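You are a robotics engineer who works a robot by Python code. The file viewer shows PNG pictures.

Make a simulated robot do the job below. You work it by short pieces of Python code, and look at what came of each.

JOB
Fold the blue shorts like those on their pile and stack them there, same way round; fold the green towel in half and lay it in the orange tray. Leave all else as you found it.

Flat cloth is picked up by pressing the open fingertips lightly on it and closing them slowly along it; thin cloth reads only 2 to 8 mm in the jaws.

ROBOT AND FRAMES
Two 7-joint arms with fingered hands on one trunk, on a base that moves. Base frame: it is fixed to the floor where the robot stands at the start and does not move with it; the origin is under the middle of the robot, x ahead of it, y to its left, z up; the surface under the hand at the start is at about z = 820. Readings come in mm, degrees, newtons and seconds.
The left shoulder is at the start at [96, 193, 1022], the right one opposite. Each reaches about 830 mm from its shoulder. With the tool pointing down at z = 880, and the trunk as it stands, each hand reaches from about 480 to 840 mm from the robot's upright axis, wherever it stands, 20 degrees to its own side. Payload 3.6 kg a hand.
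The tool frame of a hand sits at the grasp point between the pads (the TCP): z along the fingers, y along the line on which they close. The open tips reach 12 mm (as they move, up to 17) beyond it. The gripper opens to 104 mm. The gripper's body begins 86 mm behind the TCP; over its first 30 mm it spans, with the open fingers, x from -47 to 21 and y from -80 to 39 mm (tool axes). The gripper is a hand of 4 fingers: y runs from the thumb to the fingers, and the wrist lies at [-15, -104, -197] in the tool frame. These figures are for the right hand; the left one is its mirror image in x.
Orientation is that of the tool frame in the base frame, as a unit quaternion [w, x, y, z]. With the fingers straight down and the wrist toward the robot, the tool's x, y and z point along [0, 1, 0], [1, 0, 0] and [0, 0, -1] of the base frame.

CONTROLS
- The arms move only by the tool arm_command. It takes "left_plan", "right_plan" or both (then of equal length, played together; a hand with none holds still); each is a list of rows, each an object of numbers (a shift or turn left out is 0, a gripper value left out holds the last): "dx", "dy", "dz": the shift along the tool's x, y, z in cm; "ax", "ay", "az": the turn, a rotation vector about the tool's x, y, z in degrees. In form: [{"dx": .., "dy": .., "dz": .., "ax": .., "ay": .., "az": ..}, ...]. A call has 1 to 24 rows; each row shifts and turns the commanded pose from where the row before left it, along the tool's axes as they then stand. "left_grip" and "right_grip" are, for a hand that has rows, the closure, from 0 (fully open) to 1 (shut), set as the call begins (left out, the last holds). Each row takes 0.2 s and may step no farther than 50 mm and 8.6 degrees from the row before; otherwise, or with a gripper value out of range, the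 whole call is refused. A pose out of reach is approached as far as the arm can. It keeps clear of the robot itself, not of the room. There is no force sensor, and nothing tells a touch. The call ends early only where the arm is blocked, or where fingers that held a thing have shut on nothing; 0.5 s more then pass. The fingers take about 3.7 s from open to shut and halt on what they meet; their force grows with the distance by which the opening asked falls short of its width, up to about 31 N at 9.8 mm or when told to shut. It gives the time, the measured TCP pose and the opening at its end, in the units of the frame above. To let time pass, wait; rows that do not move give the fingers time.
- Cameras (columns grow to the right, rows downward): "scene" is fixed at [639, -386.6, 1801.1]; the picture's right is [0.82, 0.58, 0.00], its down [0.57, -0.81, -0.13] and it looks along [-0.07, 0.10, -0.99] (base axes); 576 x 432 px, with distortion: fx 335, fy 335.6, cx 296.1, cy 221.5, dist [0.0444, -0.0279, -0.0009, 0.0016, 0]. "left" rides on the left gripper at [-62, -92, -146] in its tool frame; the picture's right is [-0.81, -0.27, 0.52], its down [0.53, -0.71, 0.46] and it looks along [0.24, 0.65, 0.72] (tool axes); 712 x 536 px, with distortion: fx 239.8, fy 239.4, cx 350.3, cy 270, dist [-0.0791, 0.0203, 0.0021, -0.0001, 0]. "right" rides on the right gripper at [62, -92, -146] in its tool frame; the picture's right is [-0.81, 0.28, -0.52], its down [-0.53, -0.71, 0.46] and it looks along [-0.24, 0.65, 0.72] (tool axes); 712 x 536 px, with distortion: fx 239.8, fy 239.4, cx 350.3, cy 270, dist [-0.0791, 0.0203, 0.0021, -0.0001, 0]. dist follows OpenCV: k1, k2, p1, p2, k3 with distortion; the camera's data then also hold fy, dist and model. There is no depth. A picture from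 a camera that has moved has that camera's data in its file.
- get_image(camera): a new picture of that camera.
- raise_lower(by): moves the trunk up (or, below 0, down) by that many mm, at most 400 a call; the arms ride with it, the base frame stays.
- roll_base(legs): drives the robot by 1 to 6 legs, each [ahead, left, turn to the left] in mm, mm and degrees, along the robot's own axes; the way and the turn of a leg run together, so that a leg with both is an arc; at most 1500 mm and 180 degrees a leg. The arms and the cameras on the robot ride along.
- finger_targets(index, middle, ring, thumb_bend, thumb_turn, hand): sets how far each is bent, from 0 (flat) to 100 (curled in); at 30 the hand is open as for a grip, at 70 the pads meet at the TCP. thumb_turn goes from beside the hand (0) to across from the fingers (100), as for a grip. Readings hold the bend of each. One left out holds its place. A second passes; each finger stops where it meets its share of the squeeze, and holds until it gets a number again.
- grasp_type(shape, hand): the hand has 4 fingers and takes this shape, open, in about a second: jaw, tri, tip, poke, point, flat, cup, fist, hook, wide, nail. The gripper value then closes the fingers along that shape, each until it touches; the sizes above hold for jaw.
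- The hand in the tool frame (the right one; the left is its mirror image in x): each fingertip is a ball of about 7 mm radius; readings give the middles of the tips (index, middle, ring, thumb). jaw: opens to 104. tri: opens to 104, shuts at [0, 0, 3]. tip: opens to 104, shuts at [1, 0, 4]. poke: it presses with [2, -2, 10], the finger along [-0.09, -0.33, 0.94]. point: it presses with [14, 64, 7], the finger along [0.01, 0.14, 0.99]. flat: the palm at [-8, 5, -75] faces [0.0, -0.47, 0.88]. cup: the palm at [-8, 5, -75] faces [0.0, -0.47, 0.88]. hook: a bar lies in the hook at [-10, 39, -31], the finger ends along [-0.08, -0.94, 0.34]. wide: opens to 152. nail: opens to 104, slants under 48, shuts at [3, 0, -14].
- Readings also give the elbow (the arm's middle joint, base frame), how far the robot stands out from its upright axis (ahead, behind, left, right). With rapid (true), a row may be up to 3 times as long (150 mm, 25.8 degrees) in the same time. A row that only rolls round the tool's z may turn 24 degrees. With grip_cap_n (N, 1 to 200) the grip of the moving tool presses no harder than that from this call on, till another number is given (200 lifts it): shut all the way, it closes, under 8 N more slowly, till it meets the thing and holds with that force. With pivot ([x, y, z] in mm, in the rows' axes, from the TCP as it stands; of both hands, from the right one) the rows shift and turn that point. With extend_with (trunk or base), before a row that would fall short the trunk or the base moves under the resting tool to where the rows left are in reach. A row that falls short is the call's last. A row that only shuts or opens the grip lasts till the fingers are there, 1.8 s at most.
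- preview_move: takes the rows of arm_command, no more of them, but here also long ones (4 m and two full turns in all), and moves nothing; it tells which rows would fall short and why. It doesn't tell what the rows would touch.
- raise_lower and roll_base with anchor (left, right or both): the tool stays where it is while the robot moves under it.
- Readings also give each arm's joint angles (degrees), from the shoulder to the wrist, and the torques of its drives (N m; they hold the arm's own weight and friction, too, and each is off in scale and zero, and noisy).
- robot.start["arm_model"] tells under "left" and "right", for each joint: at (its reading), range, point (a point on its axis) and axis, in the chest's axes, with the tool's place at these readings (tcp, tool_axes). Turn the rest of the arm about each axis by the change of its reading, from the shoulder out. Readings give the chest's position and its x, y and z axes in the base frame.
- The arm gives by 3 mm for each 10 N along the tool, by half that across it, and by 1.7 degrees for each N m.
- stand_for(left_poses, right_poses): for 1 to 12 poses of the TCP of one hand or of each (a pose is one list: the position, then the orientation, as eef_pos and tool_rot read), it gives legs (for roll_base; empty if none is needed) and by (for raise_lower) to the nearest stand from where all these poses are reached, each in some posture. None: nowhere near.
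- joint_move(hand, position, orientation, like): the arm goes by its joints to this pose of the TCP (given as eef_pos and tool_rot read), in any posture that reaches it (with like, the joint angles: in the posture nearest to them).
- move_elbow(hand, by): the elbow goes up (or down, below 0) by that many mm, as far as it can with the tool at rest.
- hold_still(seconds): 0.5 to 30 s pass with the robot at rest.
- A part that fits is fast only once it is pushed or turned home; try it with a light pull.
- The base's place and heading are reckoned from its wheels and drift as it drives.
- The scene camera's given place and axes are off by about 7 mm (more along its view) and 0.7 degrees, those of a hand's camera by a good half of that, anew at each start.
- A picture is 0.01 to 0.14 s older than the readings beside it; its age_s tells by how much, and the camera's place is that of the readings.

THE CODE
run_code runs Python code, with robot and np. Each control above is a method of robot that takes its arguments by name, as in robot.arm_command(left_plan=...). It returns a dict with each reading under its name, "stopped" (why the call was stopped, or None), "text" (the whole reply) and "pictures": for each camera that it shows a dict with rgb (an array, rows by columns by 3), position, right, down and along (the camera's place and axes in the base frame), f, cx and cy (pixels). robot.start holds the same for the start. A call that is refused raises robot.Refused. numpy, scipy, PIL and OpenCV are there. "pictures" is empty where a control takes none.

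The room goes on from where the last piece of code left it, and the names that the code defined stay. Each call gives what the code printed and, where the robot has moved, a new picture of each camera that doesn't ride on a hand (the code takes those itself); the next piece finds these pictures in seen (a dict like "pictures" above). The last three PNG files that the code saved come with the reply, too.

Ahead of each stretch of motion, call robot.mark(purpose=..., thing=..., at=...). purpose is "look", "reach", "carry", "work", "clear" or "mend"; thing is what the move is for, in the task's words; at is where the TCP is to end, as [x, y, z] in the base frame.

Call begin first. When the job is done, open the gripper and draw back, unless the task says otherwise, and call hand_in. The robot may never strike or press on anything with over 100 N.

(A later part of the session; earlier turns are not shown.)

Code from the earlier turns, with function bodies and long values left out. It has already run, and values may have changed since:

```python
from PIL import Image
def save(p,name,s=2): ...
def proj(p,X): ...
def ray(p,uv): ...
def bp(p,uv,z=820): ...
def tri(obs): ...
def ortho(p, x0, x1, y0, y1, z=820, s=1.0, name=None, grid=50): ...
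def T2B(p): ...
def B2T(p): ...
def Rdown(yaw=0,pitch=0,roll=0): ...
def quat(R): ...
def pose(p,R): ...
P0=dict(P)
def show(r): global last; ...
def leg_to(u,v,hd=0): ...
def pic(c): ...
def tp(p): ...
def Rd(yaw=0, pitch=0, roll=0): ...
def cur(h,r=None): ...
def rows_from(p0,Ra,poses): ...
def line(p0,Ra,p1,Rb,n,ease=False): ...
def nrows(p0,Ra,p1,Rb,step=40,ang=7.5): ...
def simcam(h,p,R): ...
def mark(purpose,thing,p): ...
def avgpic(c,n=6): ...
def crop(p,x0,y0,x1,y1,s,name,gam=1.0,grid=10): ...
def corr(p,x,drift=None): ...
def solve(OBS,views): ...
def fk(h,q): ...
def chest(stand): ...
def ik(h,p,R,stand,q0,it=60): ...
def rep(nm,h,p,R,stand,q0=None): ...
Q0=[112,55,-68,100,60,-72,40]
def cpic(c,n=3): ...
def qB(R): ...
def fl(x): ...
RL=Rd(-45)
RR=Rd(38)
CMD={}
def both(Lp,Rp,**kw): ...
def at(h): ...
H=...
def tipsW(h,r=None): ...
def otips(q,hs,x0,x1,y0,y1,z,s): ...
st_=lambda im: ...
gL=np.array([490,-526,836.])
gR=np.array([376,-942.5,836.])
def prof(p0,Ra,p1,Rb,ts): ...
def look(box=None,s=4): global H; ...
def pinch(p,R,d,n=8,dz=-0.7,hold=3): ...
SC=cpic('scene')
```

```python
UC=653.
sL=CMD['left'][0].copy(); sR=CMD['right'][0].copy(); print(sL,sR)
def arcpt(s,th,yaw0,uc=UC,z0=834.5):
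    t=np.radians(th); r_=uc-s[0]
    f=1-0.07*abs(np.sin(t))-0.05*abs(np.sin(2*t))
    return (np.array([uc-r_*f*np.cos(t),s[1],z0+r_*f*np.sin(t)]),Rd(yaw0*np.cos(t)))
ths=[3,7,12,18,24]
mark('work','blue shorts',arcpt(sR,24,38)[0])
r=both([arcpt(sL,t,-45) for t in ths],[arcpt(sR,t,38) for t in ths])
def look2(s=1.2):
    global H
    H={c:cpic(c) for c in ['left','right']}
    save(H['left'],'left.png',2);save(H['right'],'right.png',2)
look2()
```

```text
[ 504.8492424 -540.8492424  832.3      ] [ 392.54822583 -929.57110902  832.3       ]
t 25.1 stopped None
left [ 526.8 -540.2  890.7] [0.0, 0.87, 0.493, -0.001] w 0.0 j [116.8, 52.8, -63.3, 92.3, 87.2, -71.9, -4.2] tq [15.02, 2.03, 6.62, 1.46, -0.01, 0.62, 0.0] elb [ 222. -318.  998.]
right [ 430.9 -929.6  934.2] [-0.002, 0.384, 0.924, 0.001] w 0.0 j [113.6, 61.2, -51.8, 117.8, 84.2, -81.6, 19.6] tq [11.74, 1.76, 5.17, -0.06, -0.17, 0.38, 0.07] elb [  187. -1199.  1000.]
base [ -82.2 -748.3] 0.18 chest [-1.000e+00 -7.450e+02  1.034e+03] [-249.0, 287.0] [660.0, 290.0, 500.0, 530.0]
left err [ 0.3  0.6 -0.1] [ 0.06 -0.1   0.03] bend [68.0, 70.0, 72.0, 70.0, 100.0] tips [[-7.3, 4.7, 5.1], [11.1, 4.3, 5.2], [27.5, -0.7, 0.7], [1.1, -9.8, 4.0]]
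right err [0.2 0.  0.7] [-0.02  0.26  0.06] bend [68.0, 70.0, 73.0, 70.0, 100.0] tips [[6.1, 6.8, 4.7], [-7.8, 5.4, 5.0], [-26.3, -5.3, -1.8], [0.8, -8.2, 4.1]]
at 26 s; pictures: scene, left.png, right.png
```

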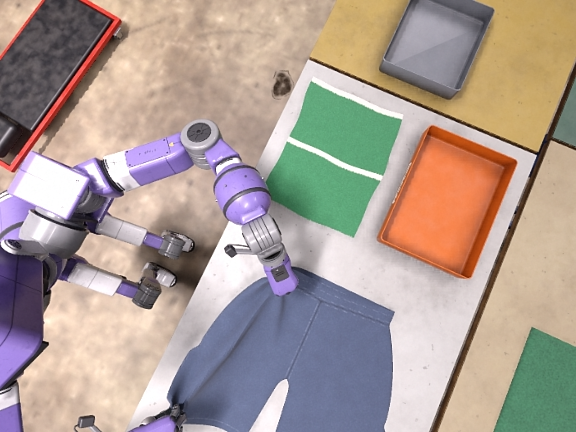

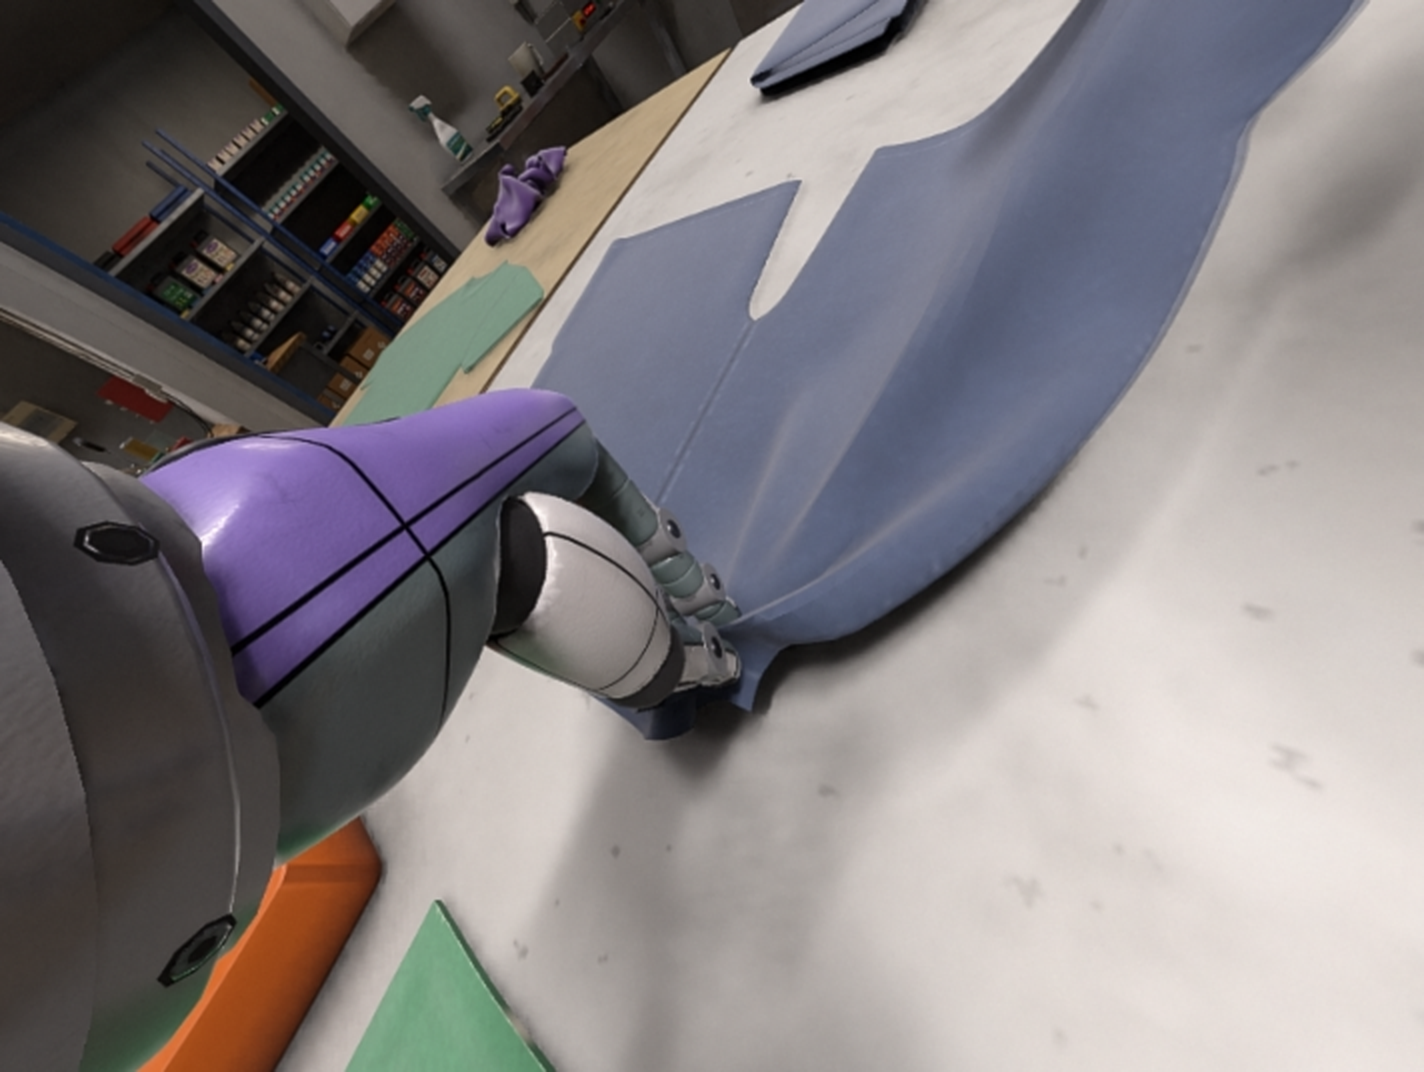

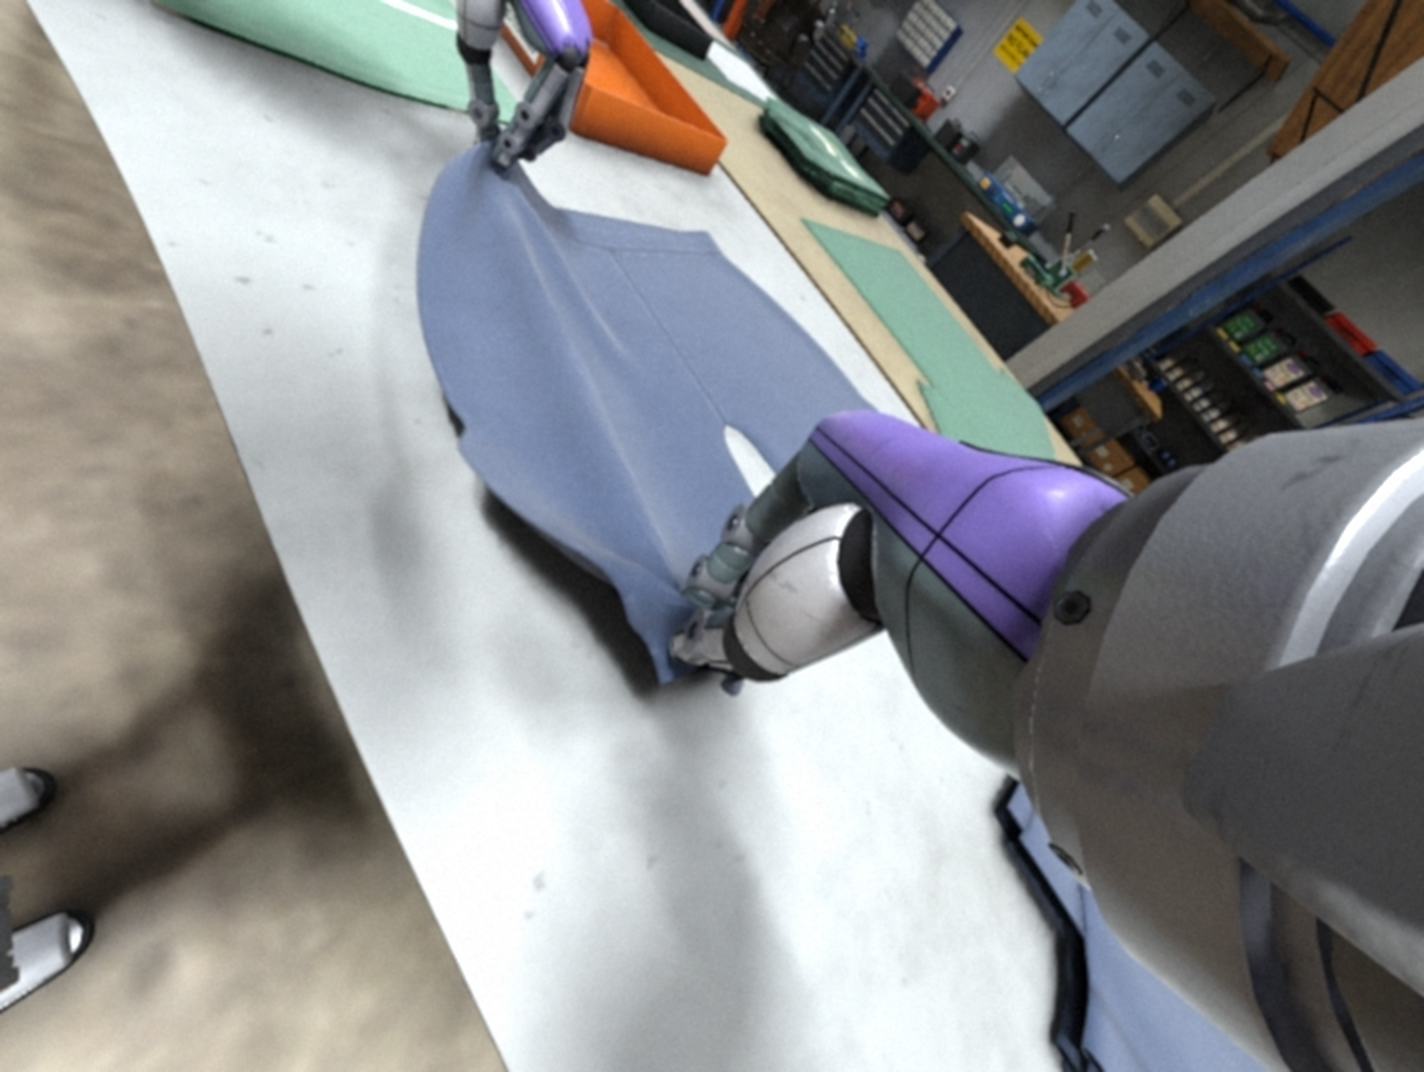

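```python
ths=[31,38,45,52,59,65,70,74]
mark('work','blue shorts',arcpt(sR,74,38)[0])
r=both([arcpt(sL,t,-45) for t in ths],[arcpt(sR,t,38) for t in ths])
if not r['stopped']:
    r=robot.roll_base(legs=[leg_to(172,-745)],anchor='both'); show(r); print(r['text'][:200]); print(CMD['left'][0],CMD['right'][0]); CMD.clear()
look2()
```

```text
t 27.7 stopped None
left [ 615.9 -540.8  963.4] [0.002, 0.719, 0.695, 0.001] w 0.0 j [130.0, 37.1, -67.9, 70.8, 71.9, -78.3, 19.2] tq [17.54, 1.26, 5.58, 1.52, -0.46, 0.68, 0.06] elb [ 277. -384. 1048.]
right [ 588.5 -930.  1061.6] [0.001, 0.567, 0.824, -0.002] w 0.0 j [137.2, 32.0, -59.1, 68.4, 68.9, -93.2, 20.9] tq [17.39, 0.39, 4.35, 1.29, -0.32, 0.44, 0.06] elb [  287. -1080.  1088.]
base [ -82.2 -748.3] 0.18 chest [-1.000e+00 -7.450e+02  1.034e+03] [-249.0, 287.0] [740.0, 290.0, 430.0, 410.0]
left err [-0.   0.  -0.2] [-0.24 -0.08 -0.24] bend [69.0, 70.0, 72.0, 70.0, 100.0] tips [[-7.3, 4.7, 5.1], [11.1, 4.3, 5.2], [27.5, -0.7, 0.7], [1.1, -9.8, 4.0]]
right err [ 0.5 -0.4  0.2] [ 0.12 -0.22 -0.25] bend [68.0, 69.0, 74.0, 70.0, 100.0] tips [[6.1, 6.8, 4.7], [-7.8, 5.7, 4.9], [-25.8, -5.1, -3.1], [0.8, -7.6, 2.7]]
t 33.4 stopped None
left [ 608.8 -539.3  963.6] [0.002, 0.72, 0.694, 0.001] w 0.0 j [130.2, 69.5, -60.6, 134.4, 84.2, -89.5, 51.6] tq [9.12, -0.22, 4.93, -1.62, -0.65, 0.27, 0.04] elb [ 393. -264. 1042.]
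right [ 582.4 -928.2 1061. ] [-0.001, 0.568, 0.823, 0.001] w 0.0 j [137.7, 57.4, -46.4, 126.2, 94.4, -109.6, 57.0] tq [9.69, -0.86, 3.53, -2.83, -0.52, 0.2, 0.02] elb [  445. -1184.  1075.]
base [ 167.5 -743. ] 0.48 chest [ 248. -741. 1032.] [-248.0, 288.0] [490.0, 290.0, 550.0, 520.0]
t: 33.4
left_eef_pos: [694.8, -422.8, 963.6]
left_tool_rot: [0.002, 0.72, 0.694, 0.001]
left_gripper_width: 0.0
left_shape: jaw
left_bend: [69.0, 70.0, 72.0, 70.0, 100.0]
left_fingertips: [[-7.3, 4.7,
[ 615.99388089 -540.8492424   963.55567431] [ 587.9425576  -929.57110902 1061.3822643 ]
at 34 s; pictures: scene, left.png, right.png
```

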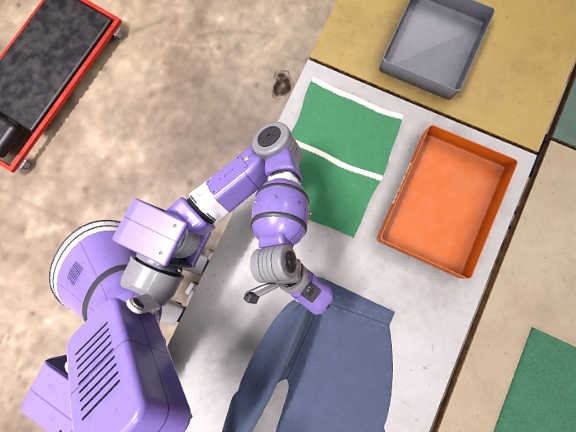

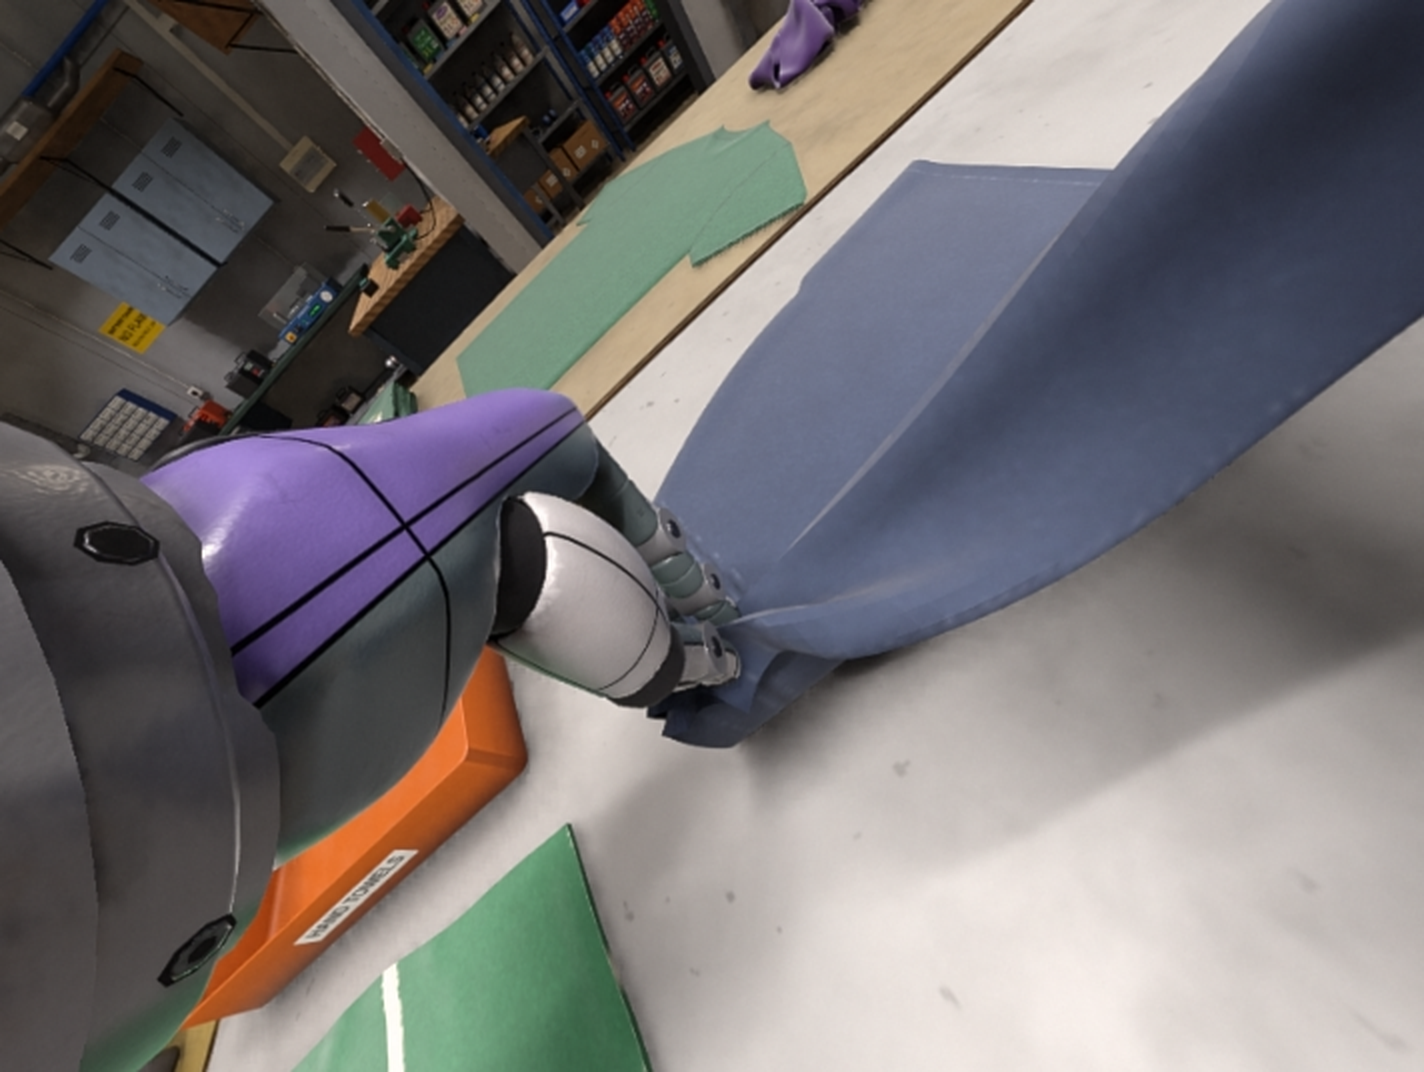

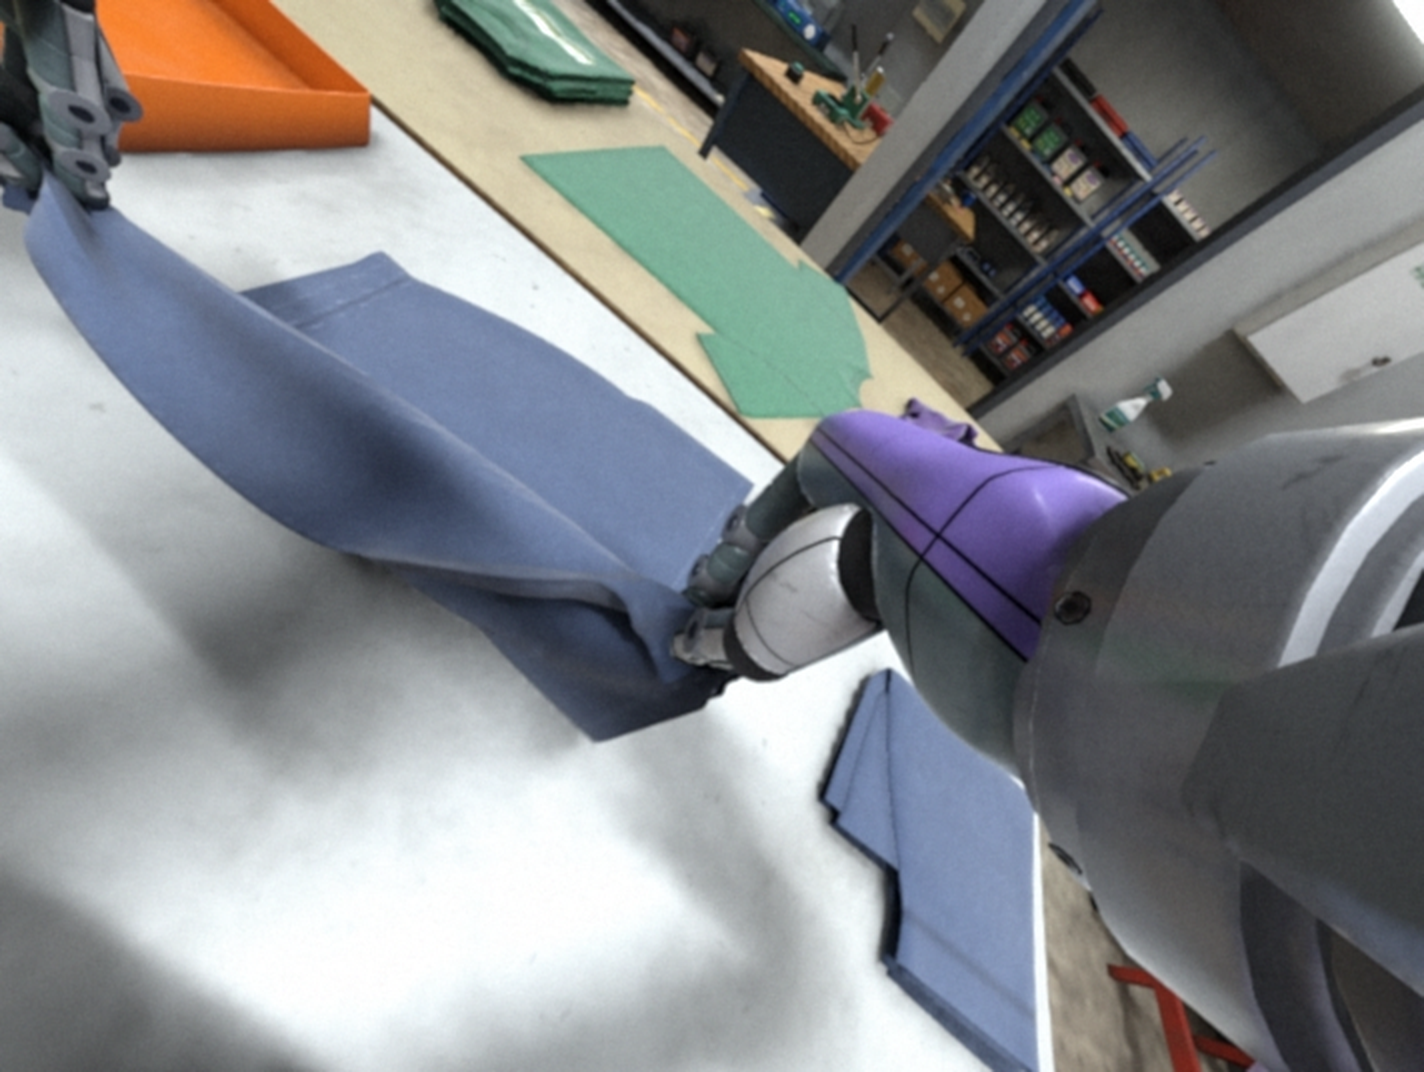

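```python
SC=cpic('scene')
a=ortho(H['left'],560,1020,-1020,-450,z=826,s=1.4);b=ortho(H['right'],560,1020,-1020,-450,z=826,s=1.4)
Image.fromarray(np.hstack([a,b])).save('c1.png')
def arc2(s,th,yaw0,pitch,zend=846,uc=UC):
    p,_=arcpt(s,th,yaw0,uc); t=np.radians(th); w=np.clip((th-74)/106,0,1)
    p[2]+=(zend-834.5)*w**2
    return p,Rd(yaw0*np.cos(t),pitch*np.sin(w*np.pi/2))
ths=[81,89,98,107,116,125,134,143,152,160,167,173,177,180]
for pt in [(-20,-10),(-15,-5)]:
    Lp=[arc2(sL,t,-45,pt[0]) for t in ths]; Rp=[arc2(sR,t,38,pt[1]) for t in ths]
    print(Lp[-1][0],Rp[-1][0])
    both(Lp,Rp,preview=True)
    st=(167.5,-743,0.48)
    for i in [2,6,13]:
        rep('L','left',*Lp[i],st);rep('R','right',*Rp[i],st)
```

```text
[ 801.1507576 -540.8492424  846.       ] [ 913.45177417 -929.57110902  846.        ]
every row is in reach
left fingertips at the last pose, as now bent (base frame): [[890.0, -391.0, 839.0], [876.0, -380.0, 843.0], [863.0, -375.0, 852.0], [877.0, -398.0, 845.0]]
right fingertips at the last pose, as now bent (base frame): [[1072.0, -751.0, 839.0], [1065.0, -762.0, 841.0], [1048.0, -773.0, 852.0], [1057.0, -748.0, 844.0]]
L left err 0.0 marg 17 [140.  56. -75. 117.  80. -98.  64.] elb [ 455. -304. 1074.]
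R right err 0.0 marg 10 [ 151.   49.  -72.  105.   85. -105.   59.] elb [  472. -1148.  1122.]
L left err 0.0 marg 12 [ 144.   39.  -92.   92.   79. -103.   77.] elb [ 512. -372. 1099.]
R right err 0.0 marg 14 [ 145.   32.  -84.   74.   71. -101.   63.] elb [  534. -1069.  1114.]
L left err 0.0 marg 15 [ 135.   26.  -97.   68.   74. -100.   80.] elb [ 554. -435. 1060.]
R right err 0.0 marg 28 [126.  10. -75.  31.  49. -87.  56.] elb [ 580. -954. 1026.]
[ 801.1507576 -540.8492424  846.       ] [ 913.45177417 -929.57110902  846.        ]
every row is in reach
left fingertips at the last pose, as now bent (base frame): [[891.0, -391.0, 839.0], [876.0, -380.0, 842.0], [863.0, -375.0, 850.0], [877.0, -398.0, 844.0]]
right fingertips at the last pose, as now bent (base frame): [[1072.0, -751.0, 840.0], [1065.0, -762.0, 841.0], [1048.0, -773.0, 850.0], [1057.0, -748.0, 843.0]]
L left err 0.0 marg 17 [139.  56. -74. 119.  79. -98.  65.] elb [ 452. -302. 1071.]
R right err 0.0 marg 10 [ 150.   50.  -71.  107.   84. -105.   59.] elb [  470. -1151.  1119.]
L left err 0.0 marg 13 [ 143.   41.  -90.   96.   76. -102.   80.] elb [ 507. -364. 1094.]
R right err 0.0 marg 15 [ 144.   34.  -82.   79.   68. -100.   66.] elb [  530. -1080.  1108.]
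L left err 0.0 marg 16 [134.  29. -96.  75.  70. -99.  85.] elb [ 548. -419. 1057.]
R right err 0.0 marg 28 [124.  16. -76.  46.  47. -87.  65.] elb [ 575. -991. 1016.]
at 34 s; pictures: scene, c1.png
```

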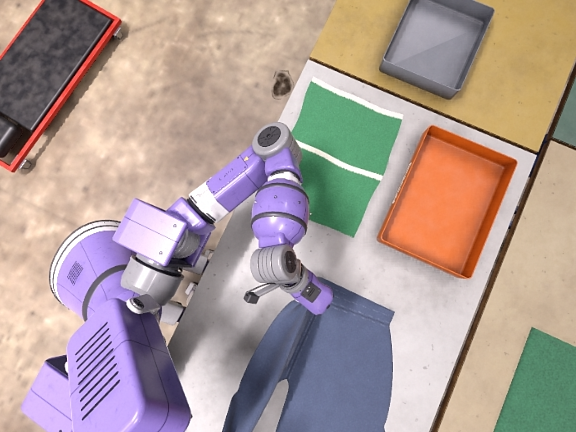

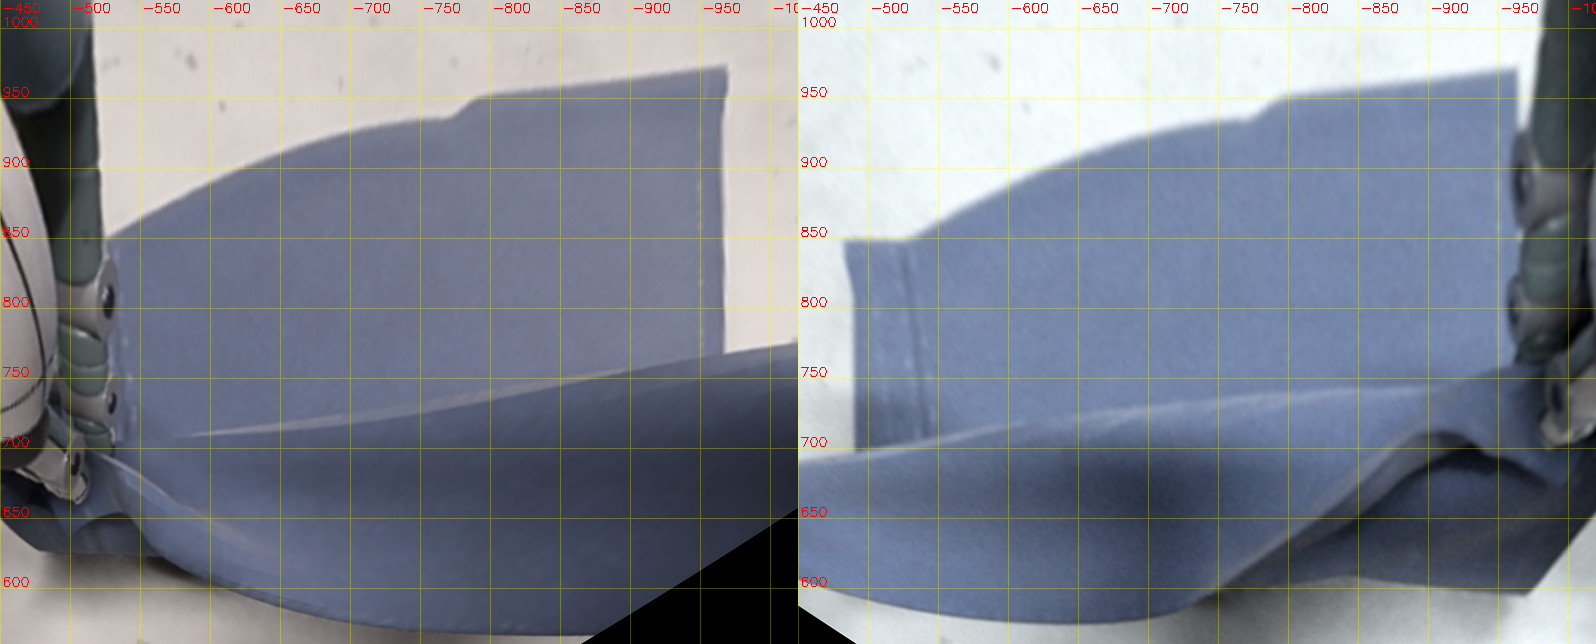

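```python
sL2=np.array([510,-538.5,0]); sR2=np.array([400,-927.,0])
Lp=[arc2(sL2,t,-45,-20) for t in ths]; Rp=[arc2(sR2,t,38,-10) for t in ths]
mark('work','blue shorts',Rp[-1][0])
r=both(Lp,Rp); look2()
```

```text
t 37.7 stopped None
left [ 796.2 -538.6  846. ] [-0.153, 0.297, 0.939, -0.08] w 0.0 j [134.5, 27.2, -96.4, 70.0, 73.3, -100.6, 80.1] tq [17.7, -0.46, 5.23, -0.21, -0.34, -0.19, 0.1] elb [ 551. -429. 1058.]
right [ 906.2 -926.3  845.9] [-0.031, 0.851, 0.518, -0.081] w 0.0 j [128.1, 11.4, -83.1, 35.3, 56.8, -85.8, 59.5] tq [20.31, 0.81, 2.63, 0.73, -0.46, 0.18, 0.08] elb [ 576. -965. 1033.]
base [ 167.6 -743. ] 0.48 chest [ 247. -741. 1034.] [-248.0, 288.0] [800.0, 290.0, 380.0, 290.0]
left err [ 0.2 -0.1  0. ] [-0.12 -0.04  0.31] bend [68.0, 70.0, 72.0, 70.0, 100.0] tips [[-7.3, 4.7, 5.1], [11.1, 4.3, 5.2], [27.5, -0.7, 0.7], [1.1, -9.8, 4.0]]
right err [ 0.2  0.7 -0.1] [-0.06  0.01 -0.44] bend [68.0, 68.0, 74.0, 71.0, 100.0] tips [[6.1, 6.8, 4.7], [-6.8, 6.7, 6.1], [-25.8, -5.1, -3.1], [1.1, -7.3, 2.8]]
at 38 s; pictures: scene, left.png, right.png
```

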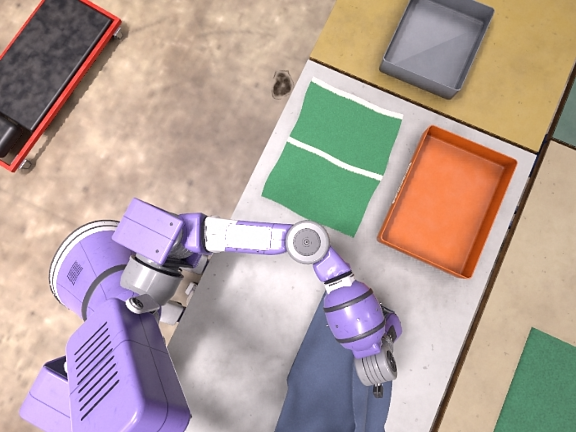

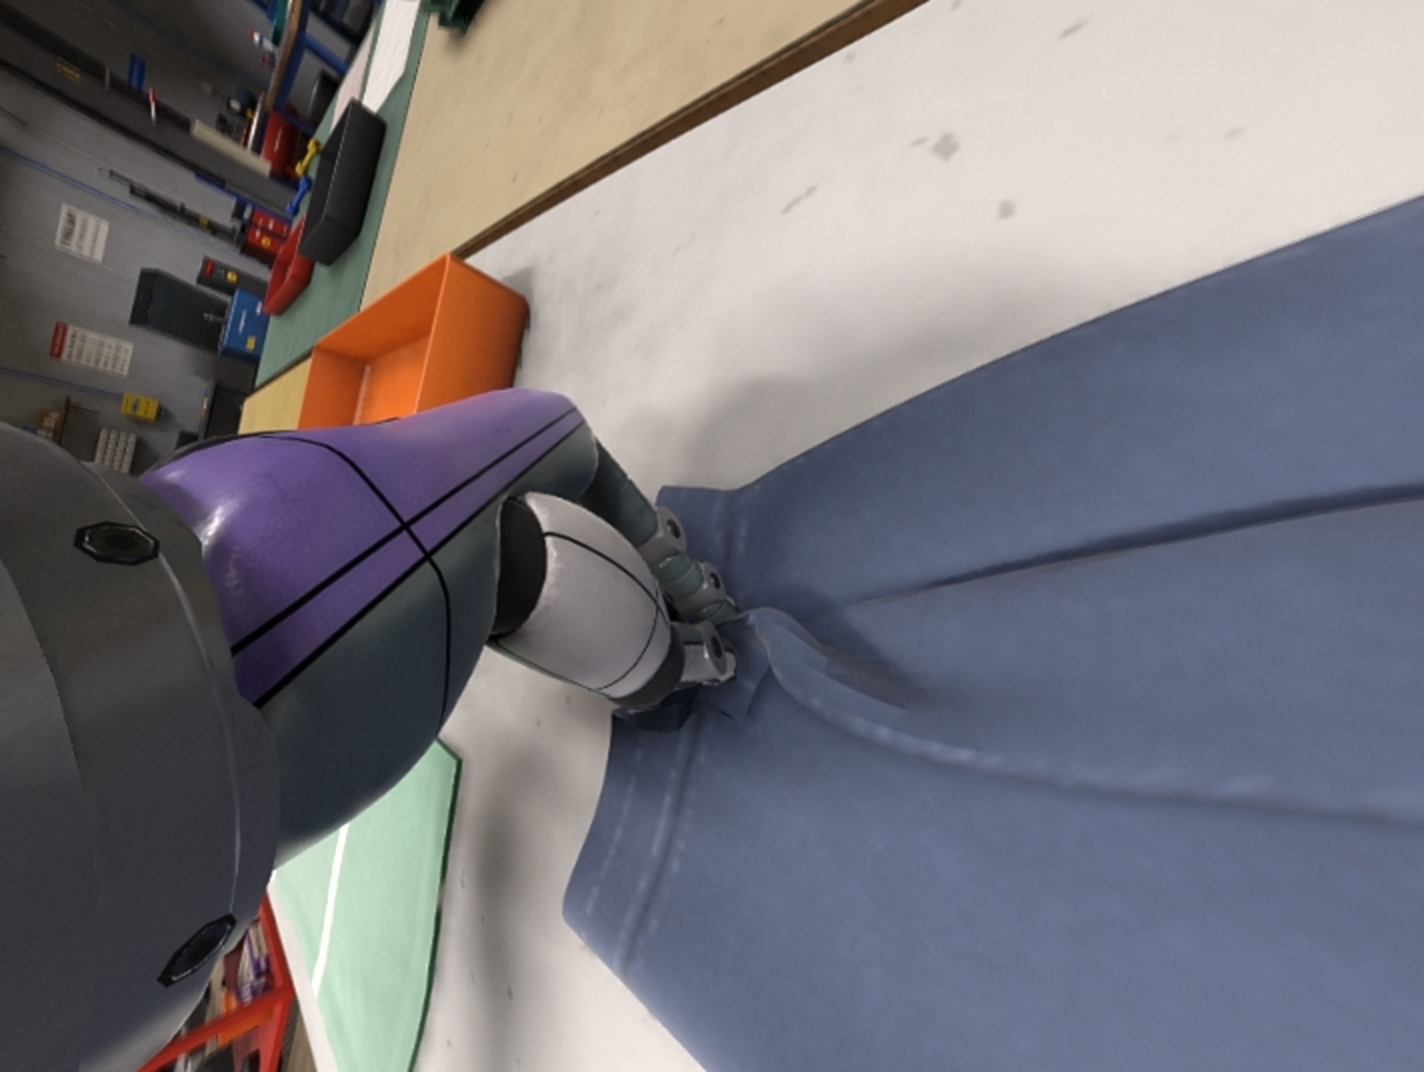

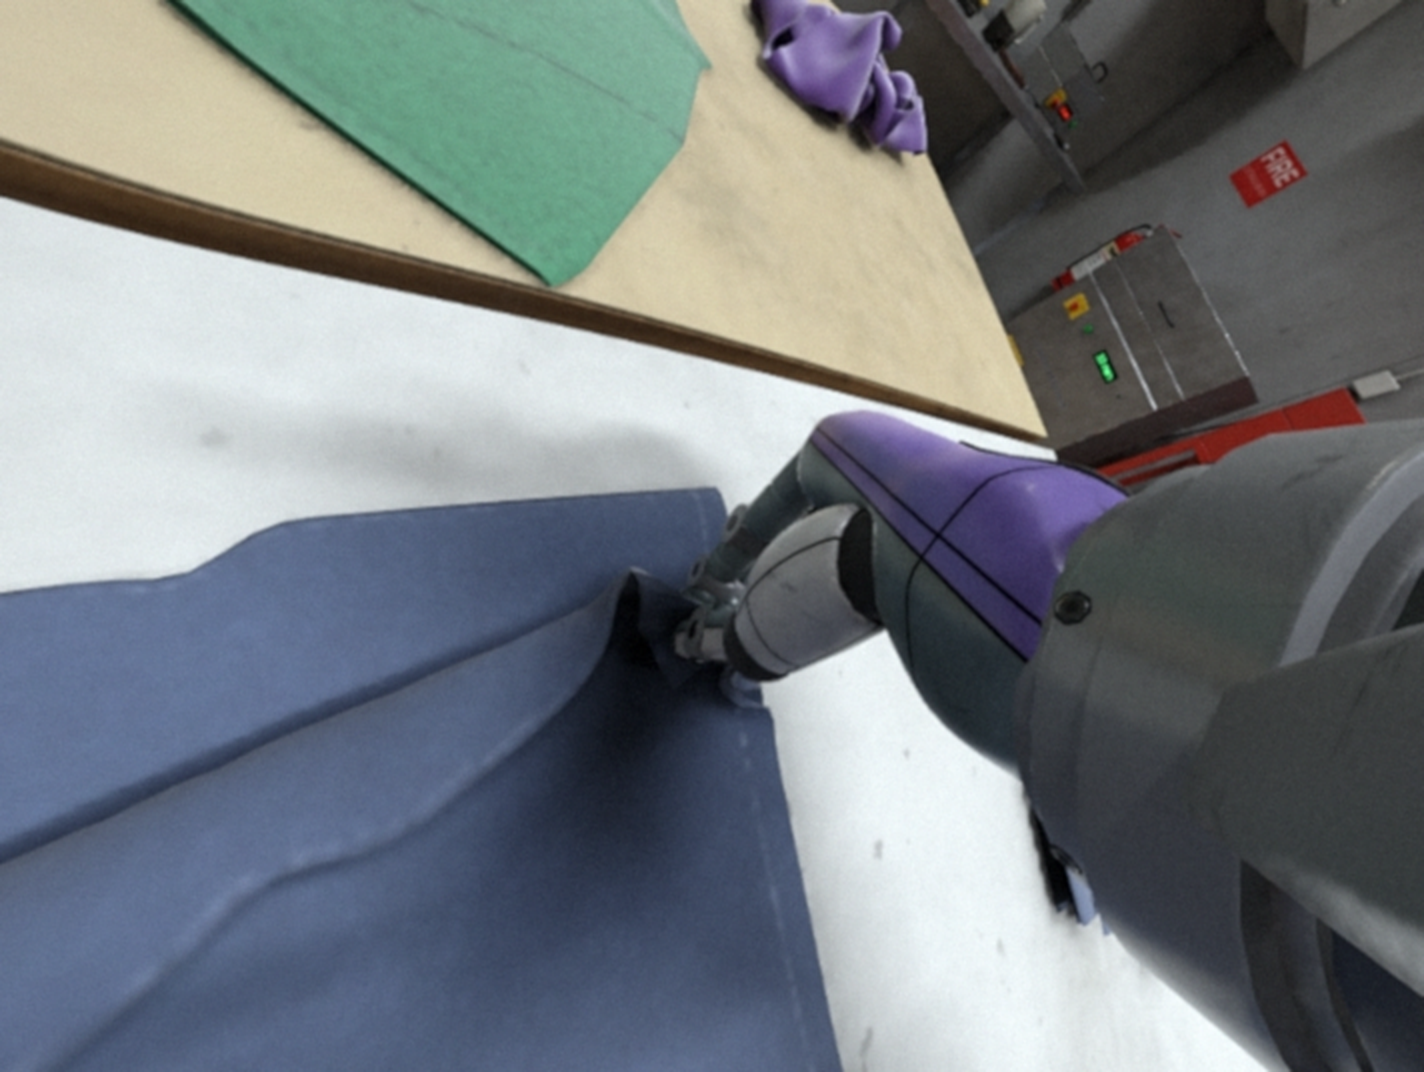

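```python
pl,Rl=at('left'); pr_,Rr=at('right')
def hor(v): v=np.array([v[0],v[1],0.]); return v/np.linalg.norm(v)
def rel(p,R,d,n=6): return [(p+hor(R[:,1])*d*i/n+np.array([0,0,4*i/n]),R) for i in range(1,n+1)]
mark('clear','blue shorts',pr_+hor(Rr[:,1])*16)
r=both(rel(pl,Rl,16),rel(pr_,Rr,16),left_grip=0.66,right_grip=0.66); look2()
```

```text
t 39.8 stopped None
left [ 807.6 -527.6  850.7] [-0.153, 0.293, 0.94, -0.081] w 35.6 j [134.7, 26.4, -96.2, 65.5, 72.8, -99.9, 76.8] tq [18.47, 0.2, 4.82, 0.29, -0.49, -0.11, 0.12] elb [ 552. -434. 1059.]
right [ 918.5 -936.8  849.2] [-0.032, 0.852, 0.517, -0.081] w 37.2 j [129.1, 5.1, -82.4, 19.8, 57.1, -81.4, 51.5] tq [21.25, 0.29, 1.55, 1.23, -0.39, 0.23, 0.1] elb [ 577. -931. 1039.]
base [ 167.6 -743. ] 0.48 chest [ 248. -741. 1034.] [-248.0, 288.0] [810.0, 290.0, 380.0, 270.0]
left err [ 0.7 -0.8  0.7] [ 0.05 -0.13 -0.14] bend [56.0, 56.0, 56.0, 56.0, 100.0] tips [[-5.7, 24.9, 4.5], [11.0, 24.4, 3.7], [28.4, 25.2, 0.1], [0.3, -26.3, 2.5]]
right err [-0.   0.2 -0.8] [ 0.05  0.08 -0.29] bend [56.0, 56.0, 57.0, 55.0, 100.0] tips [[6.3, 25.3, 4.9], [-10.5, 25.4, 4.4], [-27.7, 24.4, -0.5], [-0.5, -25.9, 2.4]]
at 40 s; pictures: scene, left.png, right.png
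```

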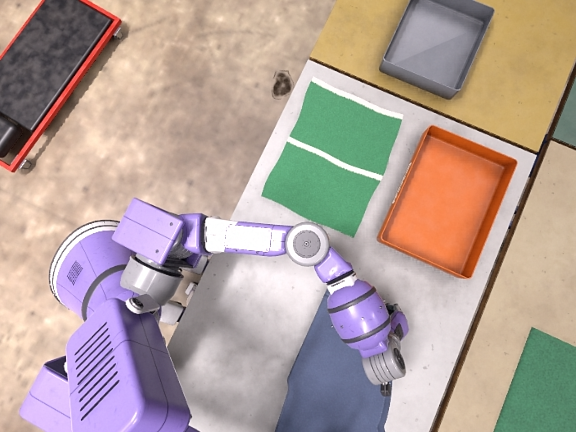

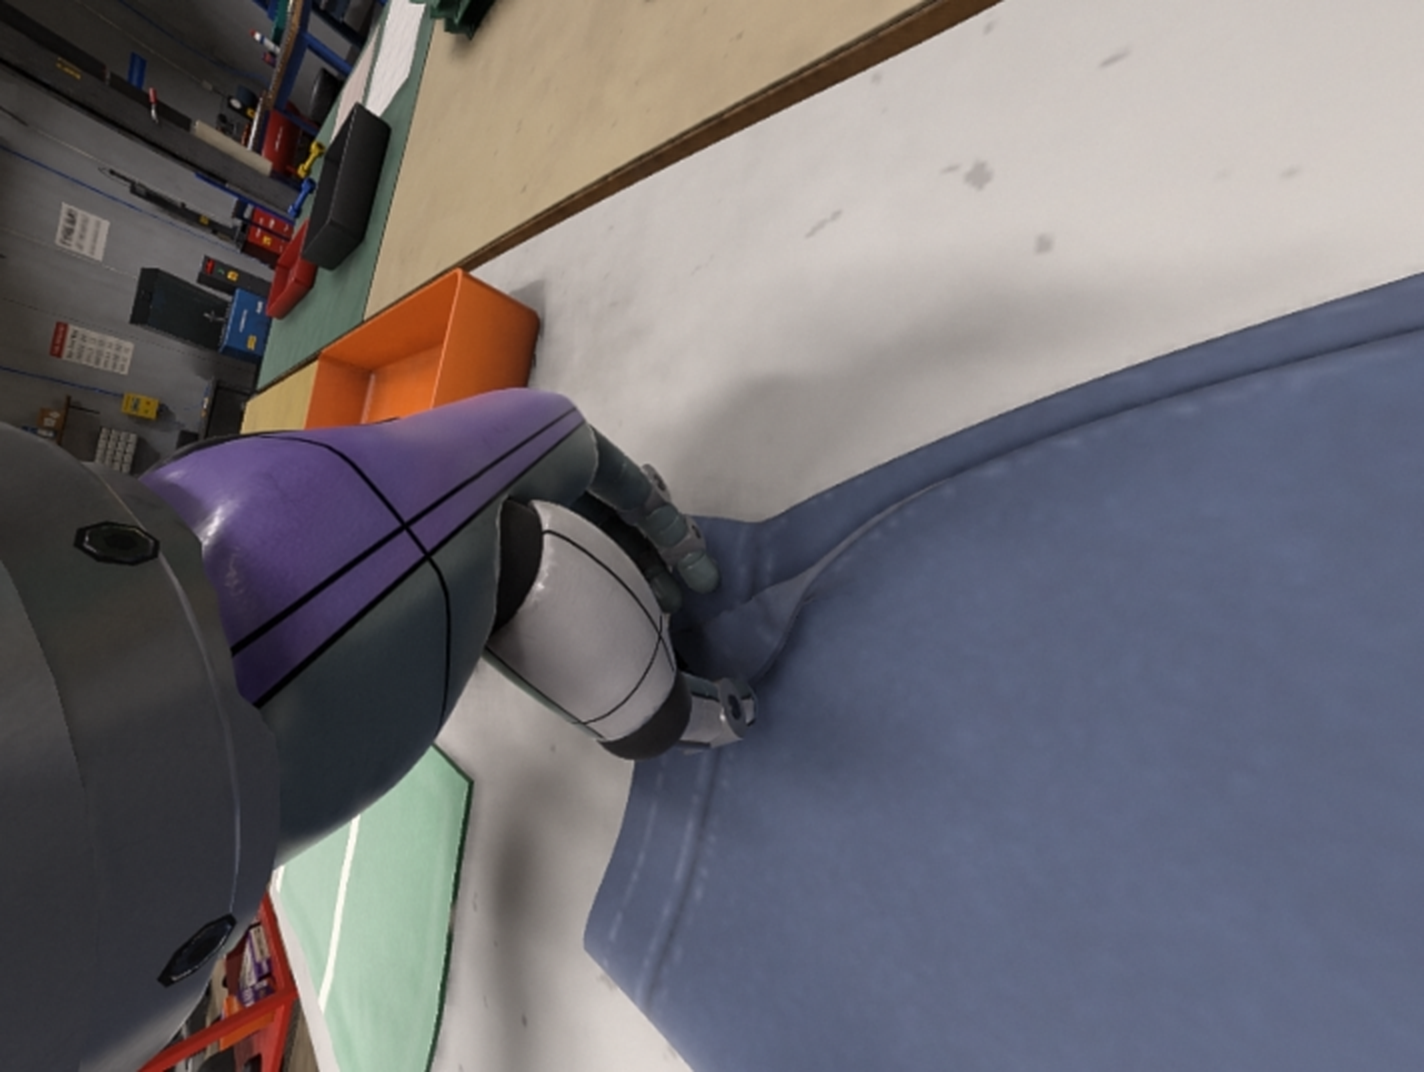

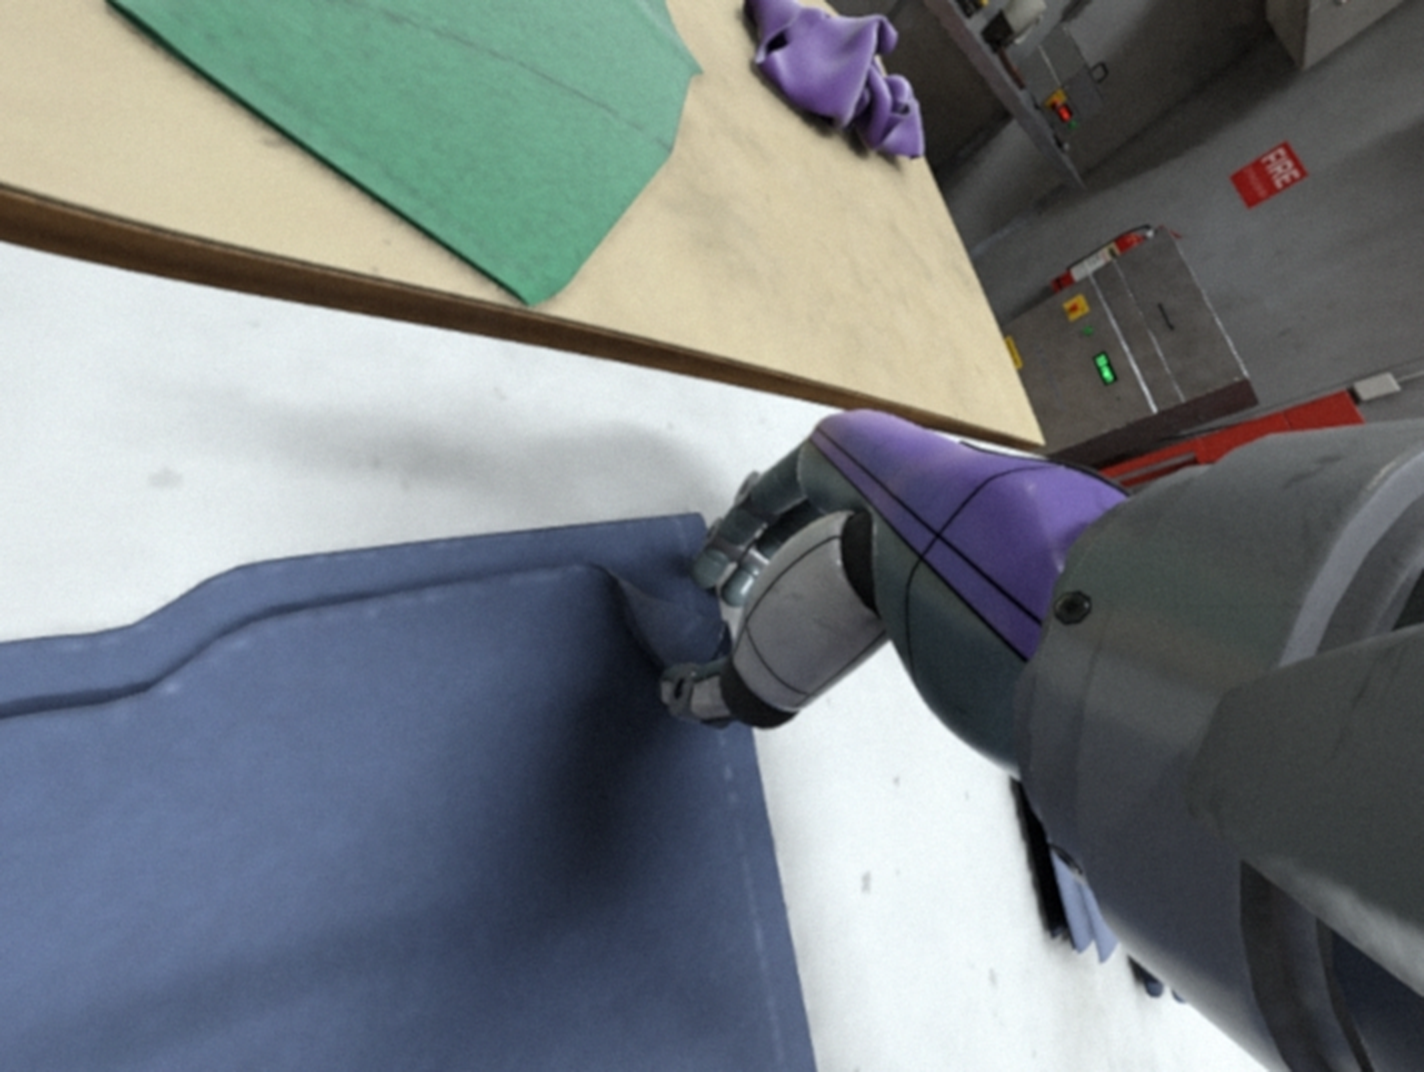

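```python
a=ortho(P0['scene'],-450,400,-450,450,z=824,s=0.9)
SC=cpic('scene'); b=ortho(SC,-283,567,-1100,-200,z=824,s=0.9)
Image.fromarray(np.hstack([a,b])).save('c1.png')
a=ortho(H['left'],600,1020,-800,-450,z=832,s=2);b=ortho(H['right'],600,1020,-1020,-600,z=832,s=2)
Image.fromarray(np.hstack([a,b])).save('c2.png')
for st in [(170,-600,-35),(170,-560,-40),(150,-560,-45),(170,-640,-30),(190,-680,-20)]:
    print('--',st)
    rep('s2','left',[903,-768,838],Rd(-90),st,Q0)
    for yw in [-60,-75,-90]: rep('s2 %d'%yw,'right',[680,-768,838],Rd(yw),st,Q0)
```

```text
-- (170, -600, -35)
s2 left err 0.0 marg 36 [116.  36. -56.  42.  93. -79. -53.] elb [ 673. -516.  989.]
s2 -60 right err 0.0 marg 12 [137. -11. -97.  82.  68. -99. 117.] elb [ 435. -910. 1069.]
s2 -75 right err 0.0 marg 6 [ 138.  -17. -100.   73.   75. -103.  126.] elb [ 443. -880. 1075.]
s2 -90 right err 1.6 marg 1 [ 139.  -22. -102.   62.   82. -108.  134.] elb [ 448. -852. 1072.]
-- (170, -560, -40)
s2 left err 0.0 marg 37 [116.  39. -56.  43.  92. -78. -51.] elb [ 681. -505.  989.]
s2 -60 right err 0.0 marg 11 [134. -12. -95.  79.  64. -98. 110.] elb [ 410. -889. 1058.]
s2 -75 right err 0.0 marg 5 [ 136.  -18.  -98.   70.   71. -102.  120.] elb [ 420. -859. 1065.]
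s2 -90 right err 18.8 marg 1 [ 136.  -22.  -99.   58.   75. -107.  128.] elb [ 426. -837. 1061.]
-- (150, -560, -45)
s2 left err 0.0 marg 36 [116.  43. -54.  38.  93. -79. -56.] elb [ 668. -524.  995.]
s2 -60 right err 1.2 marg 1 [131. -22. -92.  66.  59. -96. 101.] elb [ 383. -859. 1041.]
s2 -75 right err 80.1 marg 1 [ 131.  -22.  -93.   55.   62. -102.  110.] elb [ 383. -859. 1043.]
s2 -90 right err 153.5 marg 1 [ 131.  -22.  -93.   45.   65. -108.  118.] elb [ 383. -859. 1041.]
-- (170, -640, -30)
s2 left err 0.0 marg 34 [117.  32. -57.  40.  94. -81. -57.] elb [ 664. -531.  992.]
s2 -60 right err 0.0 marg 12 [ 139.  -11.  -99.   84.   72. -101.  123.] elb [ 460. -926. 1078.]
s2 -75 right err 0.0 marg 7 [ 140.  -16. -102.   75.   80. -104.  132.] elb [ 464. -897. 1083.]
s2 -90 right err 0.0 marg 2 [ 140.  -21. -104.   64.   87. -108.  140.] elb [ 467. -870. 1080.]
-- (190, -680, -20)
s2 left err 0.0 marg 34 [118.  23. -58.  39.  94. -81. -58.] elb [ 661. -538.  992.]
s2 -60 right err 0.0 marg 13 [ 143.   -4. -103.   95.   80. -102.  136.] elb [ 515. -949. 1102.]
s2 -75 right err 0.0 marg 11 [ 145.   -8. -106.   87.   89. -104.  145.] elb [ 517. -924. 1108.]
s2 -90 right err 0.0 marg 9 [ 146.  -12. -109.   78.   98. -106.  154.] elb [ 518. -902. 1109.]
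at 40 s; pictures: c1.png, c2.png
```

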